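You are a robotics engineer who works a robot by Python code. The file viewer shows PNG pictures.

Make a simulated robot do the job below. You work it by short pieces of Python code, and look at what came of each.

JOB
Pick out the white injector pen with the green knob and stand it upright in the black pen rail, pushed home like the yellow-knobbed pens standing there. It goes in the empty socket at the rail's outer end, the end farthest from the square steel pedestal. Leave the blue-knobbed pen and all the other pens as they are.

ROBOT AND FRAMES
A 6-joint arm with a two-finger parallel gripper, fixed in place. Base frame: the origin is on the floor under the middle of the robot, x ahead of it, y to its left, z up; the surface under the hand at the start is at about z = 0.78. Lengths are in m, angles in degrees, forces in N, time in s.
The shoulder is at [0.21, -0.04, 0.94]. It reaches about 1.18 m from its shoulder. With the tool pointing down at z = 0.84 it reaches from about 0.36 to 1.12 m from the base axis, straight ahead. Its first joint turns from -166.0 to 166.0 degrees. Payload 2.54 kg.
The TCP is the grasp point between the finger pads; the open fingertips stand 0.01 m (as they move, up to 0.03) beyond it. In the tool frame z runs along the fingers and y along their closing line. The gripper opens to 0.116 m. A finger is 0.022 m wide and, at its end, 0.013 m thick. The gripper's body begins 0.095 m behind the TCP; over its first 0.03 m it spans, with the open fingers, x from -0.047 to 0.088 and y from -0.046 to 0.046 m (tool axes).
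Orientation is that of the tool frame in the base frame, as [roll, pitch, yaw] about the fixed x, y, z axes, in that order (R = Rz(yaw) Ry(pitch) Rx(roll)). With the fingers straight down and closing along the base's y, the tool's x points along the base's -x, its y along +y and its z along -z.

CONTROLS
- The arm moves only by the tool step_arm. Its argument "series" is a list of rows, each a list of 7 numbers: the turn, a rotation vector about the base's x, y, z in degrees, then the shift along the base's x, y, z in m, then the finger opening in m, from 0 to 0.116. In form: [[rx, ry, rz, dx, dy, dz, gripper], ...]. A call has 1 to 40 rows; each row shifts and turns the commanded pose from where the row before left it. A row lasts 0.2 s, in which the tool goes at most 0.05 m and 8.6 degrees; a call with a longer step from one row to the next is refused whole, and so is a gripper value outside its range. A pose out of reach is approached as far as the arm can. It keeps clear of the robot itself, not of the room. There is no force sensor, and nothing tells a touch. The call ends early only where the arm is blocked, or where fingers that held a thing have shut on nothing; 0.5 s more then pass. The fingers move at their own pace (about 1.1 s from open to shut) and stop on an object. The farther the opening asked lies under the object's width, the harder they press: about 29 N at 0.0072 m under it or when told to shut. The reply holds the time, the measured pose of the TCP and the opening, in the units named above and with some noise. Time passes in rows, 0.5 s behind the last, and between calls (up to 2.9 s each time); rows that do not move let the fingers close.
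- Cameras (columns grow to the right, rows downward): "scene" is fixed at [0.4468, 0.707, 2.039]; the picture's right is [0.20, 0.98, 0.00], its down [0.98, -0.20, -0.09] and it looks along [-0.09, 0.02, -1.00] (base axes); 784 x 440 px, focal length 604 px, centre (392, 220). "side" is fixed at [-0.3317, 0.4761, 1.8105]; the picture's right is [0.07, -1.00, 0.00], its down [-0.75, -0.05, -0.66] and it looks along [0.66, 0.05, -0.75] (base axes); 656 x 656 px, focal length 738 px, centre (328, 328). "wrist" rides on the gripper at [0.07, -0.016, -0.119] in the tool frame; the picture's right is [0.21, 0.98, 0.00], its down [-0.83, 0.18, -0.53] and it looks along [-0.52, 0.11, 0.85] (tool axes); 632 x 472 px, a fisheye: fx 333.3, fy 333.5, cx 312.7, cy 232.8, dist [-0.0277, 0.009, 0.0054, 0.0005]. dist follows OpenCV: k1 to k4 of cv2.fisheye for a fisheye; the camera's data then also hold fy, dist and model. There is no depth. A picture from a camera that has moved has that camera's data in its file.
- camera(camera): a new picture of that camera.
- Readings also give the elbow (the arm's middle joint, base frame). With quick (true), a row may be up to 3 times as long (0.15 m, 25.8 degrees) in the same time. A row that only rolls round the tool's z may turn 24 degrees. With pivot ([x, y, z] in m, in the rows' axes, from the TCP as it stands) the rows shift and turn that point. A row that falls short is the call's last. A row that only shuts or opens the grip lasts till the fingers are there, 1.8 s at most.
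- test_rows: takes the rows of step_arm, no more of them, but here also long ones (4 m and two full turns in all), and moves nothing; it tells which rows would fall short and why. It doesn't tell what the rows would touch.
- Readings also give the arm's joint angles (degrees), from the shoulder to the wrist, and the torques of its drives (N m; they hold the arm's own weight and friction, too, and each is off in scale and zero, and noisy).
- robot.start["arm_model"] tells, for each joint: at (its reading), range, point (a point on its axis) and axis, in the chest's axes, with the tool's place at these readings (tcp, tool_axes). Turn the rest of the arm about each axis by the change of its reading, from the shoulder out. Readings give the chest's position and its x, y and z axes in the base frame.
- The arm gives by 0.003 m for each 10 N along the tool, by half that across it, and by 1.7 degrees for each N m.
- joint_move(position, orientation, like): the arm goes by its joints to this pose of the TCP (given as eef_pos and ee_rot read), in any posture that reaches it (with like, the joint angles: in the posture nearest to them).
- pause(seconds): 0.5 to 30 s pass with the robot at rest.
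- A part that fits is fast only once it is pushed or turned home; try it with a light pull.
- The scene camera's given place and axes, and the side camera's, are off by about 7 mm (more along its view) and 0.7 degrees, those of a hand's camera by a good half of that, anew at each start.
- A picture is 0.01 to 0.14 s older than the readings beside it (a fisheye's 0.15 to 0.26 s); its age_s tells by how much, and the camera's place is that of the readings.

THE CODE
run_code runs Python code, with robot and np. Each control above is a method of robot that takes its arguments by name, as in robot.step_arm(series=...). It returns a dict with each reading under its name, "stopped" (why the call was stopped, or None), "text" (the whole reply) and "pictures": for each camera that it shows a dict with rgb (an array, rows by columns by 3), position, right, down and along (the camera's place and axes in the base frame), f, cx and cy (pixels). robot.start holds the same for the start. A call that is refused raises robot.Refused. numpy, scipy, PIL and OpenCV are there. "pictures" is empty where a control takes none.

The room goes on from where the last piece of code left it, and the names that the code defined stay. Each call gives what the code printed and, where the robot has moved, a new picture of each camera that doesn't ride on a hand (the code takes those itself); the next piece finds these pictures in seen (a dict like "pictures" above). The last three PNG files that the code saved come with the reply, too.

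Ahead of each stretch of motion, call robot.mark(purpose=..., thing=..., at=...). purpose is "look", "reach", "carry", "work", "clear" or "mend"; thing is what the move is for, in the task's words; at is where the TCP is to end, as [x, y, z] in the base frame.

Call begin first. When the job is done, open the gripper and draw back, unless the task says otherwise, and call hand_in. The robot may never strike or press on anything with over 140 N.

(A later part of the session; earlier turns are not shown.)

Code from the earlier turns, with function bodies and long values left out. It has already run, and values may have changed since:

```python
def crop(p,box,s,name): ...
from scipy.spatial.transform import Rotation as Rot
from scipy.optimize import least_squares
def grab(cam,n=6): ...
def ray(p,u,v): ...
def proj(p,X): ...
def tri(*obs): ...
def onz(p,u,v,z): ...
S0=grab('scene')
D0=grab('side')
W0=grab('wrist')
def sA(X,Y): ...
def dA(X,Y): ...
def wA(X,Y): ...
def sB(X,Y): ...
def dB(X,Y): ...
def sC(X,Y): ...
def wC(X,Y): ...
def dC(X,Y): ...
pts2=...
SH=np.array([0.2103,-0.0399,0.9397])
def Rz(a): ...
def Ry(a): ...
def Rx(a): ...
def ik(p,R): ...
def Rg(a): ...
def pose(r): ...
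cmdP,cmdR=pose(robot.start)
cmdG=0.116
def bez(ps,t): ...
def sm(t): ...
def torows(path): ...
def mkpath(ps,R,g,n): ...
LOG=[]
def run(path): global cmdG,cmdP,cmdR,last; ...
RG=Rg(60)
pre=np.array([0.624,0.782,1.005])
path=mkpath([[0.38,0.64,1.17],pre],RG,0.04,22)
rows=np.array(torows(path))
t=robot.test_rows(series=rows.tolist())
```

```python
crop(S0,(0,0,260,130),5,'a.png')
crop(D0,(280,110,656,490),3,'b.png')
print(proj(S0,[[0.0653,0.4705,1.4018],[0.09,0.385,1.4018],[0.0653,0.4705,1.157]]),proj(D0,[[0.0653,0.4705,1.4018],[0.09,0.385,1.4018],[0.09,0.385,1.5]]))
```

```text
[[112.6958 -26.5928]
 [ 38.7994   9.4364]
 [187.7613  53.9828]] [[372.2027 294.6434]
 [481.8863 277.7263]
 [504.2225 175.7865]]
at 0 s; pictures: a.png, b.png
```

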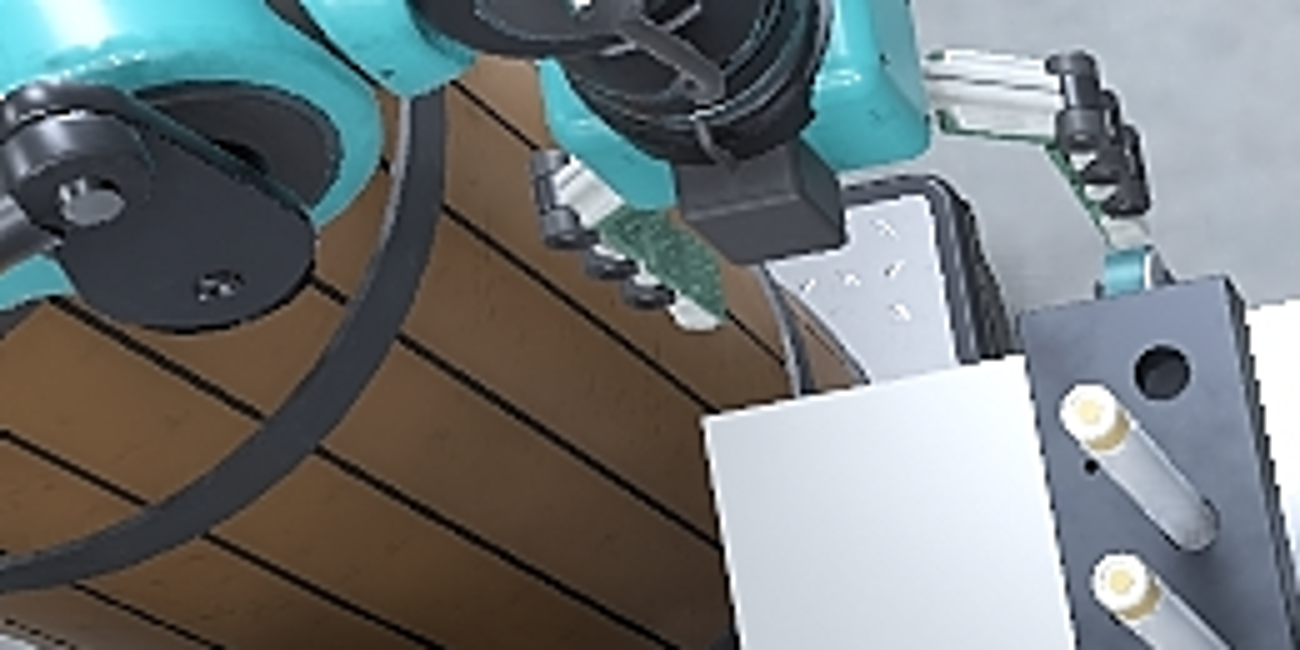

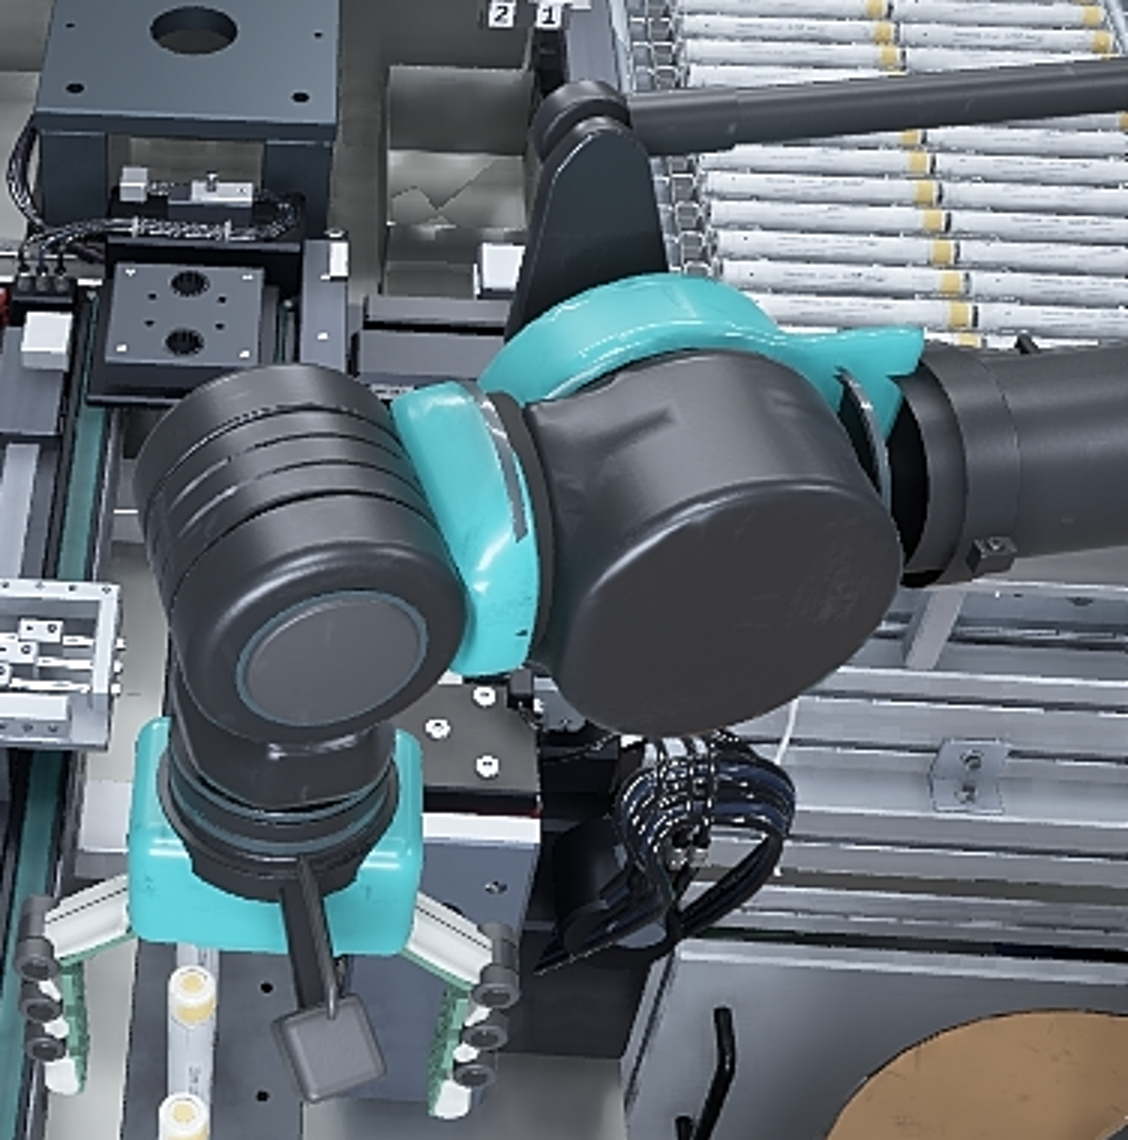

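```python
def ik(p,R):
    w=np.array(p)-0.245*R[:,2]; d=w-SH; az=np.degrees(np.arctan2(d[1],d[0])); r=np.hypot(d[0],d[1])-0.1; L=np.hypot(r,d[2])
    l1=0.4452;l2=0.3948
    e=np.arctan2(d[2],r); a1=e+np.arccos((l1*l1+L*L-l2*l2)/(2*l1*L))
    el=SH+Rz(az)@np.array([l1*np.cos(a1),0,l1*np.sin(a1)])
    F=Rz(az); T0=Ry(-90)@np.diag([-1,1,-1.])
    j=Rot.from_matrix(F.T@R@T0.T).as_euler('XYX',degrees=True)
    return dict(j1=-az,j2=90-np.degrees(a1),j3=180-np.degrees(np.arccos((l1*l1+l2*l2-L*L)/(2*l1*l2))),j=j,w=w,el=el,pv=w-0.1*F[:,0])
def segd(a,b,p):
    t=np.clip((p-a)@(b-a)/((b-a)@(b-a)),0,1); return np.linalg.norm(a+t*(b-a)-p)
obs=[np.array([x,y,1.049]) for x in(.386,.446) for y in np.linspace(.268,.417,6)]+[np.array([.316,.492,1.078]),np.array([.503,.446,1.002]),np.array([.54,.45,1.0])]
for p,R,g in path[::3]+[(np.array([.624,.8385,.963]),RG,0)]:
    k=ik(p,R); print(p,k['j'],round(k['j2']),round(k['j3']),k['pv'],round(min(segd(k['el'],k['pv'],o) for o in obs),3),round(min(segd(SH,k['el'],o) for o in obs),3))
for yaw in [0,-30,-45,-60,-90]:
    R=Rz(yaw)@Rz(180)@Rx(-90)@RG; k=ik([0.031,0.491,1.09],R); print('   ins',yaw,R[:,2],k['j'],k['w'],k['j2'],k['j3'],np.degrees(Rot.from_matrix(R@RG.T).magnitude()))
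for yaw in [45,60,90]:
    R=Rz(yaw)@Rx(-90)@RG; k=ik([0.031,0.491,1.09],R); print('   dir',yaw,R[:,2],k['j'],k['w'],k['j2'],k['j3'],np.degrees(Rot.from_matrix(R@RG.T).magnitude()))
```

```text
[0.0691 0.4725 1.157 ] [  0.222   89.7501 105.7911] 5 83 [0.0967 0.3753 1.4019] 0.408 0.348
[0.1196 0.4998 1.1577] [  3.1909  85.2864 105.0428] 4 83 [0.15   0.3828 1.4015] 0.38 0.348
[0.2119 0.55   1.1529] [ 10.1723  78.0033 104.1522] 6 84 [0.2428 0.3964 1.3888] 0.333 0.344
[0.324  0.6118 1.1349] [ 20.348   70.2648 105.2539] 10 83 [0.3478 0.4137 1.3512] 0.286 0.33
[0.4364 0.6746 1.1017] [ 30.7614  62.3127 109.8674] 18 83 [0.4421 0.4338 1.2882] 0.24 0.303
[0.5325 0.7292 1.0593] [ 38.6478  54.0507 116.8588] 27 80 [0.5118 0.4565 1.2142] 0.182 0.264
[0.5991 0.7675 1.0213] [ 42.9545  47.1121 123.4663] 35 77 [0.5536 0.4776 1.1527] 0.149 0.228
[0.624 0.782 1.005] [ 44.2007  44.2224 126.3871] 38 76 [0.5679 0.4871 1.1275] 0.136 0.211
[0.624  0.8385 0.963 ] [ 42.4182  42.6319 128.8411] 47 67 [0.5712 0.5414 1.0855] 0.111 0.165
   ins 0 [ 0.     0.5   -0.866] [-13.0665  62.7534  26.8827] [0.031  0.3685 1.3022] -5.20641038212996 107.02893957196954 180.0
   ins -30 [ 0.25   0.433 -0.866] [-26.4535  75.3086  62.9918] [-0.0302  0.3849  1.3022] 0.2770619382674937 101.81717369253664 158.90941882100088
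   ins -45 [ 0.3536  0.3536 -0.866 ] [-29.2472  83.0047  77.7297] [-0.0556  0.4044  1.3022] 4.058394340129908 97.8709729007955 148.60028519008097
   ins -60 [ 0.433  0.25  -0.866] [-29.9938  90.6427  91.1133] [-0.0751  0.4297  1.3022] 8.083677569974952 93.35556392168107 138.59037789072914
   ins -90 [ 0.5    0.    -0.866] [-26.653  104.3059 116.2114] [-0.0915  0.491   1.3022] 15.82639447853073 83.77464143241883 119.99999999999999
   dir 45 [ 0.3536 -0.3536 -0.866 ] [-12.0513 117.6817 155.3185] [-0.0556  0.5776  1.3022] 23.859233074443395 72.63861112085023 98.4210581181494
   dir 60 [ 0.433 -0.25  -0.866] [-18.0087 114.4064 141.8063] [-0.0751  0.5523  1.3022] 21.86511805893582 75.5127833466082 104.47751218592992
   dir 90 [ 0.5   -0.    -0.866] [-26.653  104.3059 116.2114] [-0.0915  0.491   1.3022] 15.82639447853073 83.77464143241883 119.99999999999999
at 0 s; pictures: none, as the robot has not moved
```

```python
robot.mark(purpose='reach',thing='white injector pen with the green knob',at=pre.tolist())
run(path)
W1=grab('wrist');S1=grab('scene');D1=grab('side'); r1=last
crop(W1,(0,0,632,472),2,'a.png')
crop(S1,(410,300,590,410),7,'b.png')
crop(D1,(110,150,290,270),7,'c.png')
```

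```text
time: 5.5
eef_pos: [0.6242, 0.7827, 1.007]
ee_rot: [179.9, -60.0, 90.1]
grip_width: 0.0409
joint angles: [-55.8, 38.0, 0.0, 114.0, 44.2, 44.1, 126.4]
joint torques: [0.07, -33.69, 0.82, -15.3, 0.86, -0.85, 0.06]
elbow: [0.3653, 0.188, 1.2911]
joints allow a turn about the tool's z of: [40.0, -300.0]
chest position: [0.2099, 0.0013, 0.9391]
chest axes: [[1.0, 0.0, -0.0008], [0.0, 1.0, -0.0016], [0.0008, 0.0016, 1.0]] | stopped: None | cmd [0.624 0.782 1.005]
at 6 s; pictures: scene, side, a.png, b.png, c.png
```

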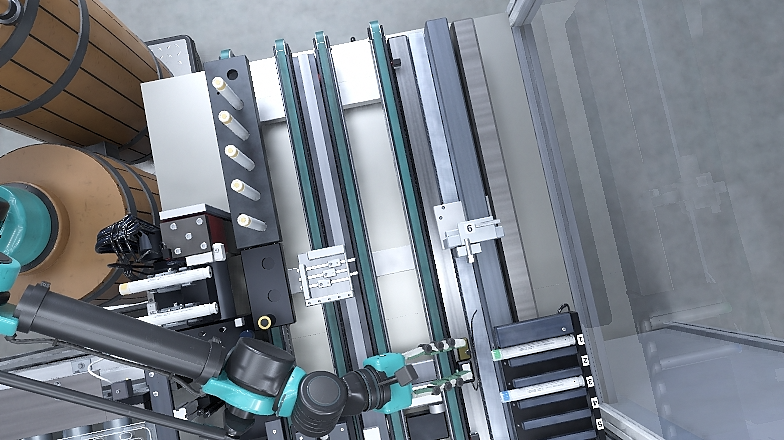

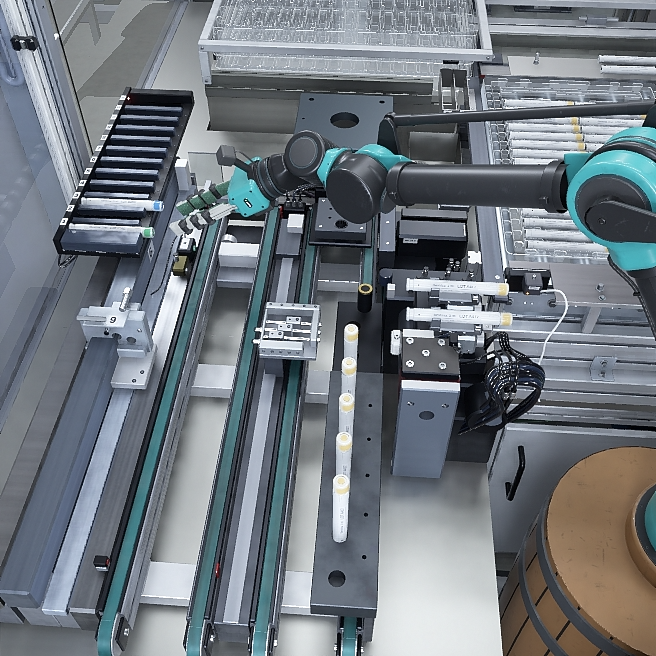

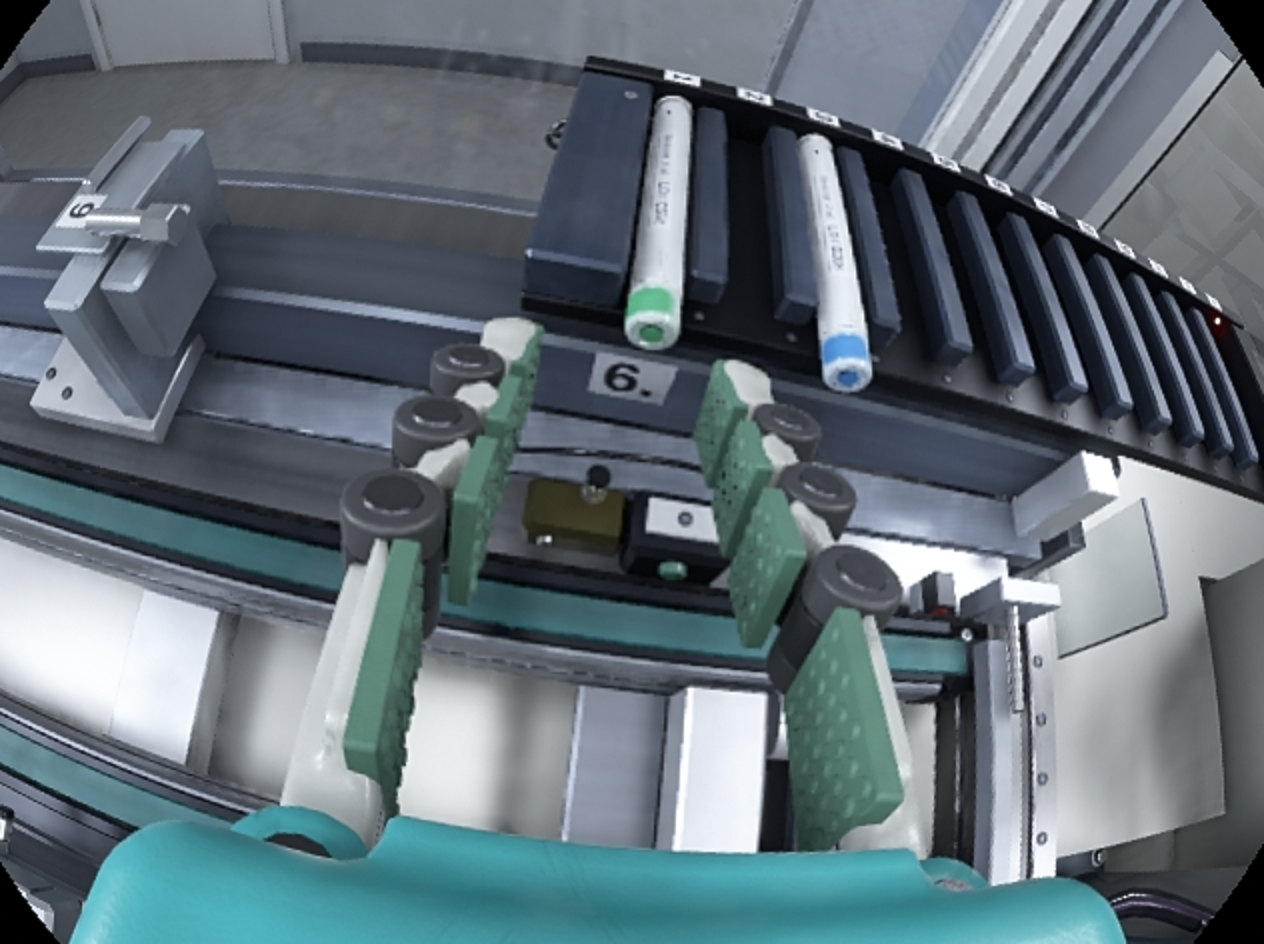

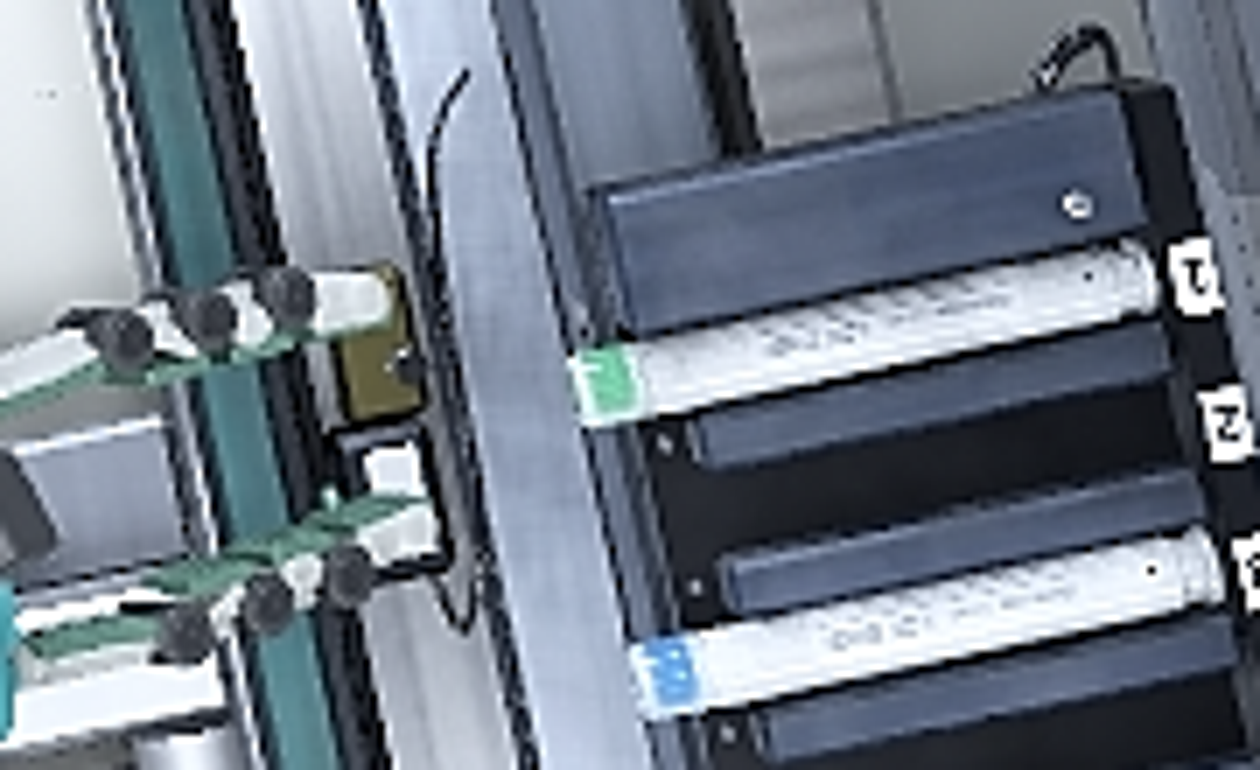

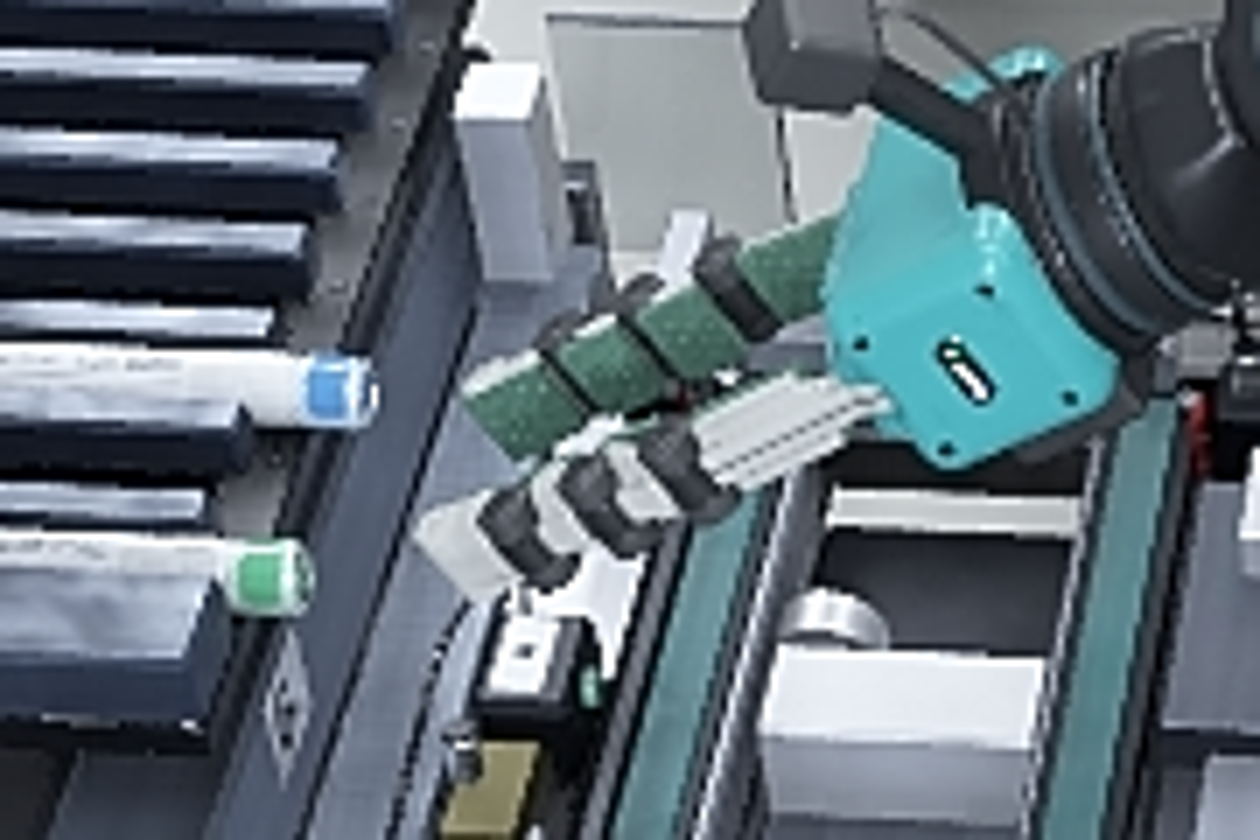

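```python
crop(W1,(240,15,470,235),6,'a.png')
crop(W1,(160,145,460,335),4,'b.png')
crop(D1,(290,270,530,630),4,'c.png')
```

```text
at 6 s; pictures: a.png, b.png, c.png
```

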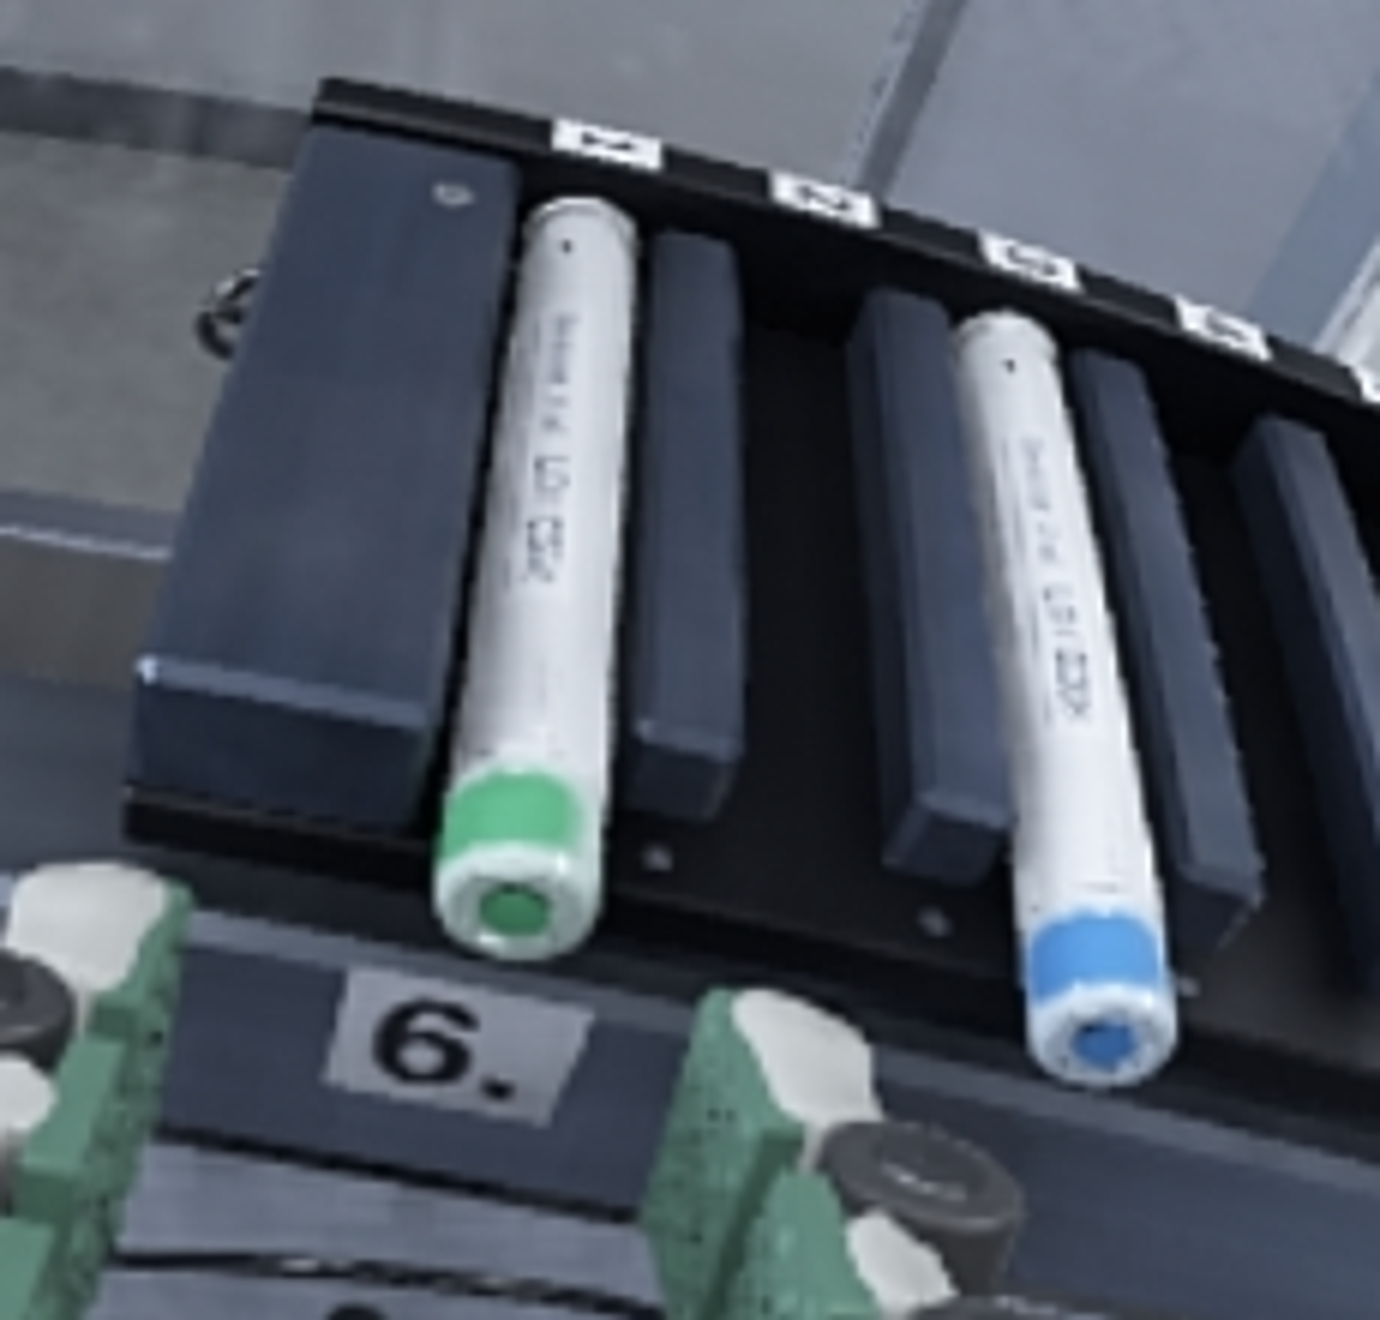

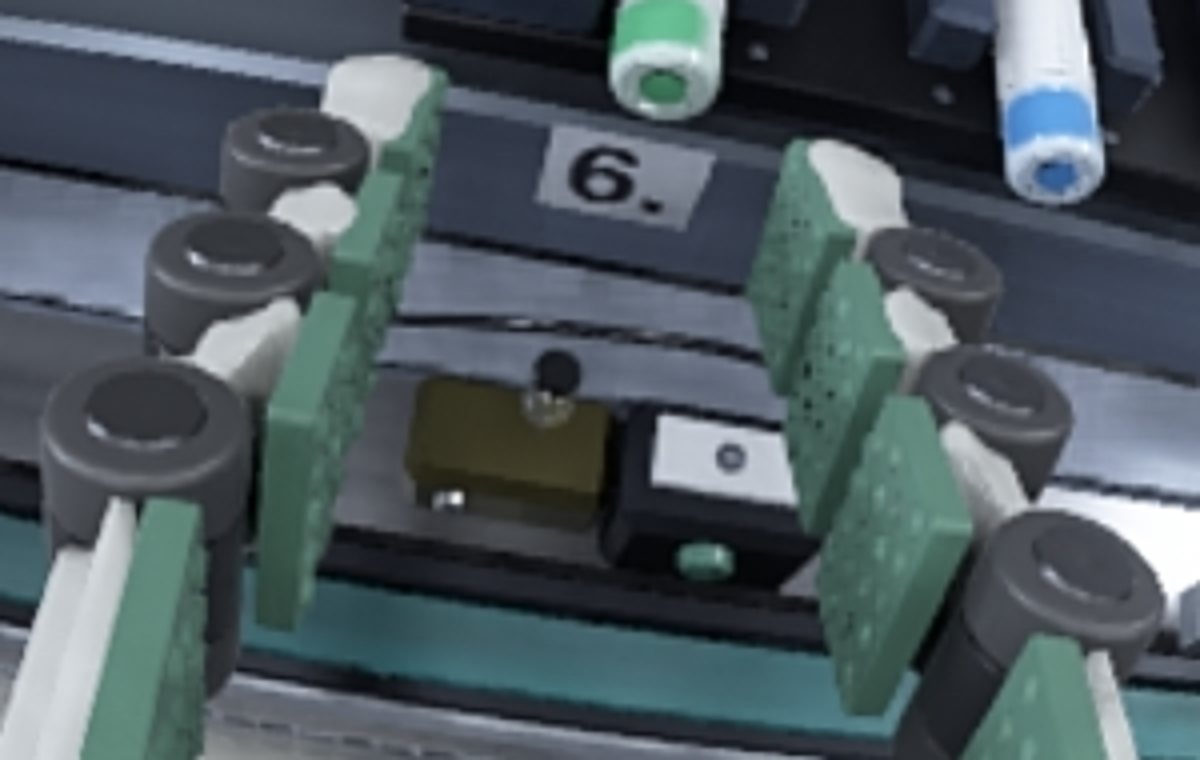

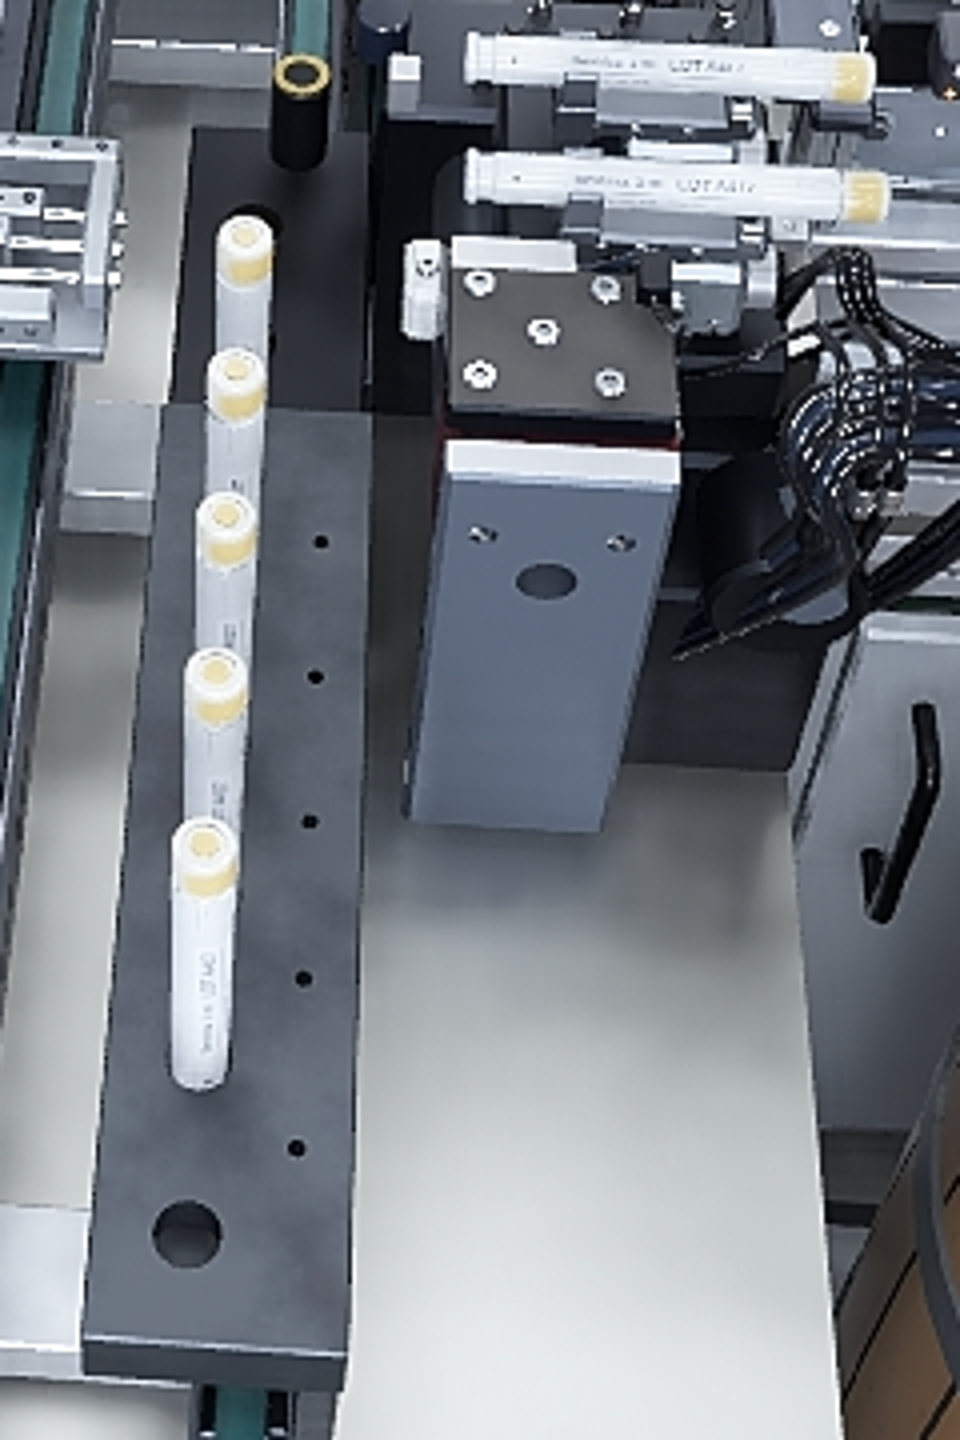

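```python
VIEW={}
def addw(name,W):
    # tool pose from the averaged nominal camera pose
    C=np.stack([W['right'],W['down'],W['along']],1); U,_,Vt=np.linalg.svd(C); C=U@Vt
    R=C@CT.T; VIEW[name]=dict(W=W,R=R,p=W['position']-R@PT)
p_,R_=pose(robot.start); Wst=robot.start['pictures']['wrist']
CT0=R_.T@np.stack([Wst['right'],Wst['down'],Wst['along']],1); PT0=R_.T@(W0['position']-p_)
p_,R_=pose(r1)
CT1=R_.T@np.stack([W1['right'],W1['down'],W1['along']],1); PT1=R_.T@(W1['position']-p_)
print(CT0,CT1,PT0,PT1,W1['position'],robot.camera(camera='wrist')['pictures']['wrist']['position'])
U,_,Vt=np.linalg.svd(CT0+CT1); CT=U@Vt; PT=np.array([0.0697,-0.0155,-0.1188])
addw('w0',W0);addw('w1',W1)
print({k:v['p'] for k,v in VIEW.items()})
def mk(view,x0,y0,s):
    off=.5 if view[0]=='w' else 0
    return lambda X,Y:(view,x0+X/s-off,y0+Y/s-off)
sA=mk('s',170,30,5);dA=mk('d',280,400,5);wA=mk('w0',230,30,4);sB=mk('s',470,300,6);dB=mk('d',40,160,6)
sC=mk('s',80,190,4);wC=mk('w0',100,290,5);dC=mk('d',60,140,4);dE=mk('d',290,270,4)
w1a=mk('w1',240,15,6);w1b=mk('w1',160,145,4);w1f=mk('w1',0,0,2);w0f=mk('w0',0,0,2);s7=mk('s',410,300,7);d7=mk('d',110,150,7);d3=mk('d',280,110,3);s9=mk('s',480,305,9);d9=mk('d',45,185,9);w0k=mk('w0',390,370,10)
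PTS={'sock':[sA(312,222),dA(284,892),wA(446,248)],
'p1':[sA(239,262),dA(305,404),wA(431,678)],
'p2':[sA(270,431),dA(320,188),wA(358,940)],
'p3':[sA(301,602),wA(299,1139),dE(226,513)],
'p4':[sA(332,775),wA(256,1292),dE(236,369)],
'p5':[sA(364,949),wA(222,1407),dE(244,234)],
'h1':[sA(241,317),dA(421,785),wA(297,332)],
'h2':[dA(430,573),wA(254,537)],'h3':[dA(437,377),wA(217,719)],
'c1':[sA(171,162),dA(484,1042),wA(279,85)],
'c2':[sA(376,126),dA(155,1022),wA(591,158)],
'sc':[sC(434,184),wC(518,245),dE(543,331)],'sc1':[sC(373,146),wC(428,171),dE(609,382)],'sc2':[sC(478,125),wC(607,208),dE(479,375)],
'brass':[sC(738,530),wC(820,477),dE(301,74)],
'fixA':[sC(905,462),dC(1040,655),wC(1040,412)],'fixB':[sC(1093,425),dC(828,648),wC(1275,438)],
'pal':[sC(1049,958),dC(1042,344)],'pal2':[sC(885,992),dC(1206,352)],
'sens':[('s',465.5,372),d7(526,651),w1b(731,457)],'nine':[('s',470,229.5),dC(212,718),w1f(82,210)],
'gk':[s9(109,459),d9(977,431),w1a(515,909),w0k(345,465)],
'bk':[s9(191,831),d9(1061,191),w1a(1105,1046)],
'gdot':[s9(769,311),w1a(567,246)],'bdot':[s9(850,688),w1a(1010,365)],
'screw':[s9(755,218),d9(260,420),w1a(451,194)],
's1':[s9(224,525),w1a(656,855)],'s2':[s9(264,710),w1a(934,920),d9(937,274)],
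'l1':[s9(907,312),d9(171,328),w1a(608,143)],
'l2':[s9(946,500),d9(228,210),w1a(824,200)],
'l3':[s9(989,690),d9(282,93),w1a(1030,262)],
'l4':[s9(1033,880),dB(254,137),w1a(1222,329)],
'six':[d7(287,705),w1a(458,1046),w0k(352,305)],
'blkA':[s9(153,208),d9(820,530),w1a(148,665)],
'blkB':[s9(190,390),d9(862,428),w1a(425,718)],
'divB':[s9(276,558),d9(848,318),w1a(738,748)],
'red':[('d',129.3,98.3),w1f(1217,321)],
}
# tool points: (view of pose, left obs, right obs), symmetric in tool y
TP={'k1_0':('w0',[w0f(255,369),d3(474,1075)],[w0f(968,500),d3(44,1047)]),
'k2_0':('w0',[w0f(187,436),d3(484,1037)],[w0f(1020,575),d3(40,1008)]),
'k3_0':('w0',[w0f(98,523),d3(496,993)],[w0f(1080,677),d3(35,966)]),
'k1_1':('w1',[w1b(295,130),s7(284,297)],[w1b(932,254),s7(349,575)]),
'k2_1':('w1',[w1b(235,243),s7(206,322)],[w1b(997,385),s7(268,602)]),
'k3_1':('w1',[w1b(147,403),s7(121,340)],[w1b(1080,557),s7(187,634)]),
'tipU':('w1',[w1b(445,72),s7(388,318)],[w1b(793,141),s7(422,496),d7(462,401)]),
'tipL':('w1',[],[w1b(748,295),d7(518,463)]),
}
def adj(c,rv,t):
    R=Rot.from_rotvec(rv).as_matrix(); q=dict(c); q['position']=c['position']+t
    for k in['right','down','along']: q[k]=R@c[k]
    return q
def ba(verbose=True):
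    global CAM,XP,XT,TOOL,BX
    vs=list(VIEW); pk=list(PTS); tk=list(TP); n0=18+6*len(vs)
    def cams(x):
        C={'s':adj(S0,x[0:3],x[3:6]),'d':adj(D0,x[6:9],x[9:12])};T={}
        for i,v in enumerate(vs):
            V=VIEW[v]; e=x[18+6*i:24+6*i]; R=Rot.from_rotvec(e[:3]).as_matrix()@V['R']; p=V['p']+e[3:]; T[v]=(p,R)
            M=R@Rot.from_rotvec(x[12:15]).as_matrix()@CT; q=dict(V['W']); q['position']=p+R@(PT+x[15:18]); q['right'],q['down'],q['along']=M.T; C[v]=q
        return C,T
    sig=np.array(([.012]*3+[.007]*3)*2+[.007]*3+[.004]*3+([.0015]*3+[.0006]*3)*len(vs))
    def res(x,det=False):
        C,T=cams(x); r=[x[:n0]/sig]; D={}
        for i,k in enumerate(pk):
            X=x[n0+3*i:n0+3*i+3]; e=[(proj(C[v],X)[0]-[u,w])/(0.7 if v[0]=='w' else 0.4) for v,u,w in PTS[k]]; r+=e; D[k]=e
        for i,k in enumerate(tk):
            j=n0+3*(len(pk)+i); X=x[j:j+3]; pv,L,Rr=TP[k]; p,R=T[pv]; e=[]
            for sg,ob in((-1,L),(1,Rr)):
                e+=[(proj(C[v],p+R@(X*[1,sg,1]))[0]-[u,w])/(0.9 if v[0]=='w' else 0.6) for v,u,w in ob]
            r+=e; D[k]=e
        return D if det else np.concatenate(r)
    x0=np.zeros(n0); C,T=cams(x0); xs=[x0]
    for k in pk: xs.append(tri(*[(C[v],u,w) for v,u,w in PTS[k]])[0])
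    for k in tk: xs.append([0.012,0.03,0.])
    s=least_squares(res,np.concatenate(xs),loss='soft_l1',f_scale=1.5,x_scale=0.001); x=s.x; BX=x
    CAM,TOOL=cams(x); D=res(x,True)
    XP={k:x[n0+3*i:n0+3*i+3] for i,k in enumerate(pk+tk)}
    print('cost',s.cost); print(x[:n0].reshape(-1,6))
    if verbose:
        for k in XP: print(k,XP[k],np.round([np.linalg.norm(e) for e in D[k]],1))
ba()
```

```text
[[ 0.2139 -0.826  -0.5216]
 [ 0.9768  0.18    0.1158]
 [-0.0018 -0.5342  0.8453]] [[ 0.2144 -0.826  -0.5213]
 [ 0.9768  0.1803  0.1158]
 [-0.0016 -0.5341  0.8454]] [ 0.0689 -0.0147 -0.1182] [ 0.0684 -0.0164 -0.1181] [0.6077 0.7146 1.1253] [0.6077 0.7146 1.1253]
{'w0': array([0.0661, 0.4713, 1.1562]), 'w1': array([0.6233, 0.7826, 1.0056])}
cost 39.81749958267112
[[ 0.0026 -0.0102 -0.0001  0.0004  0.006  -0.0028]
 [ 0.0021 -0.0075  0.0014 -0.0013  0.0032 -0.0068]
 [-0.0054  0.0008  0.0024 -0.0029  0.0016  0.0019]
 [ 0.0004  0.0002 -0.0003  0.0001 -0.0002  0.0002]
 [-0.0001 -0.0002 -0.0005 -0.0001  0.0002 -0.0001]]
sock [0.0386 0.497  0.9344] [0.4 0.3 0.1]
p1 [0.0962 0.497  1.0664] [0.2 0.2 0.2]
p2 [0.1538 0.4971 1.0673] [0.2 0.1 0.2]
p3 [0.2114 0.4972 1.0674] [0.2 0.7 0.5]
p4 [0.2689 0.4973 1.0677] [0.1 0.3 0.3]
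p5 [0.3265 0.4976 1.0683] [0.2 0.6 0.5]
h1 [0.0687 0.4649 0.9337] [0.7 0.3 0.2]
h2 [0.1279 0.4651 0.9308] [0.1 0.2]
h3 [0.1867 0.4653 0.9292] [0.2 0.2]
c1 [0.0059 0.4478 0.9335] [1.7 0.4 0.7]
c2 [0.006  0.5261 0.9315] [0.1 0.9 1.7]
sc [0.3298 0.3937 1.0234] [0.2 0.5 0.5]
sc1 [0.309  0.3714 1.023 ] [0.5 0.4 0.6]
sc2 [0.3089 0.4157 1.0229] [0.1 0.5 0.4]
brass [0.4982 0.482  0.9739] [0.3 0.  0.3]
fixA [0.4849 0.554  0.9464] [0.5 1.3 2.3]
fixB [0.485  0.6397 0.9449] [0.1 0.4 0.9]
pal [0.7183 0.5718 0.9115] [0.2 0.2]
pal2 [0.7186 0.4958 0.911 ] [0.4 0.4]
sens [0.6631 0.8153 0.9036] [2.7 1.  0.6]
nine [0.4079 0.8659 0.9697] [2.3 0.6 1.3]
gk [0.6366 0.8612 0.9479] [0.5 1.3 0.5 0.3]
bk [0.711  0.8615 0.9474] [1.5 1.4 0.5]
gdot [0.6329 0.9935 0.9562] [0.2 0.2]
bdot [0.7068 0.993  0.9568] [0.2 0.2]
screw [0.6137 0.9933 0.9615] [0.2 0.2 0.3]
s1 [0.6552 0.8825 0.939 ] [0.4 0.3]
s2 [0.6925 0.8827 0.9392] [0.4 0.5 0.8]
l1 [0.6369 1.0177 0.9639] [0.3 0.4 0.2]
l2 [0.6736 1.0175 0.9638] [0.1 0.3 0.3]
l3 [0.7107 1.0177 0.964 ] [0.2 0.3 0.2]
l4 [0.7477 1.0179 0.9641] [0.2 0.1 0.3]
six [0.6378 0.8734 0.903 ] [0.2 0.  0.4]
blkA [0.5901 0.8777 0.96  ] [1.9 1.8 1. ]
blkB [0.623  0.8781 0.9587] [2.9 0.5 1.4]
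divB [0.661  0.8897 0.9538] [1.2 1.7 0.3]
red [1.0515 1.0083 0.9584] [0.1 0.2]
k1_0 [ 0.0114  0.0706 -0.0166] [0.2 0.1 0.3 0.8]
k2_0 [ 0.0114  0.0711 -0.0405] [1.2 0.7 1.1 0.3]
k3_0 [ 0.0112  0.0721 -0.0644] [1.4 0.6 1.2 0.6]
k1_1 [0.012  0.033  0.0023] [0.6 1.9 0.9 0.2]
k2_1 [ 0.0125  0.0331 -0.0225] [0.4 0.7 0.3 0.5]
k3_1 [ 0.0127  0.0338 -0.046 ] [0.3 1.7 0.2 0.2]
tipU [0.0107 0.0211 0.0289] [1.1 0.8 0.6 0.2 0.7]
tipL [-0.011   0.0215  0.0288] [0.2 0.3]
at 6 s; pictures: none, as the robot has not moved
```

```python
gp=np.array([0.6366,0.8437,0.9580])
near=gp-0.007*RG[:,2]
robot.mark(purpose='reach',thing='white injector pen with the green knob',at=gp.tolist())
run(mkpath([near-0.03*RG[:,2],near],RG,0.04,7))
W2=grab('wrist');S2=grab('scene');D2=grab('side'); r2=last
addw('w2',W2); print(VIEW['w2']['p'])
crop(W2,(220,20,480,250),5,'a.png')
crop(S2,(440,300,600,410),7,'b.png')
crop(D2,(100,180,230,270),9,'c.png')
```

```text
time: 7.3
eef_pos: [0.6355, 0.838, 0.962]
ee_rot: [179.9, -60.0, 90.1]
grip_width: 0.0409
joint angles: [-57.4, 47.0, 0.0, 113.3, 43.0, 43.0, 128.0]
joint torques: [-0.23, -38.01, 0.6, -15.02, 0.85, -1.01, 0.08]
elbow: [0.3862, 0.236, 1.2443]
joints allow a turn about the tool's z of: [40.0, -300.0]
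chest position: [0.2099, 0.0016, 0.9391]
chest axes: [[1.0, 0.0, -0.0008], [0.0, 1.0, -0.0019], [0.0008, 0.0019, 1.0]] | stopped: None | cmd [0.6366 0.8376 0.9615]
[0.6368 0.838  0.963 ]
at 7 s; pictures: scene, side, a.png, b.png, c.png
```

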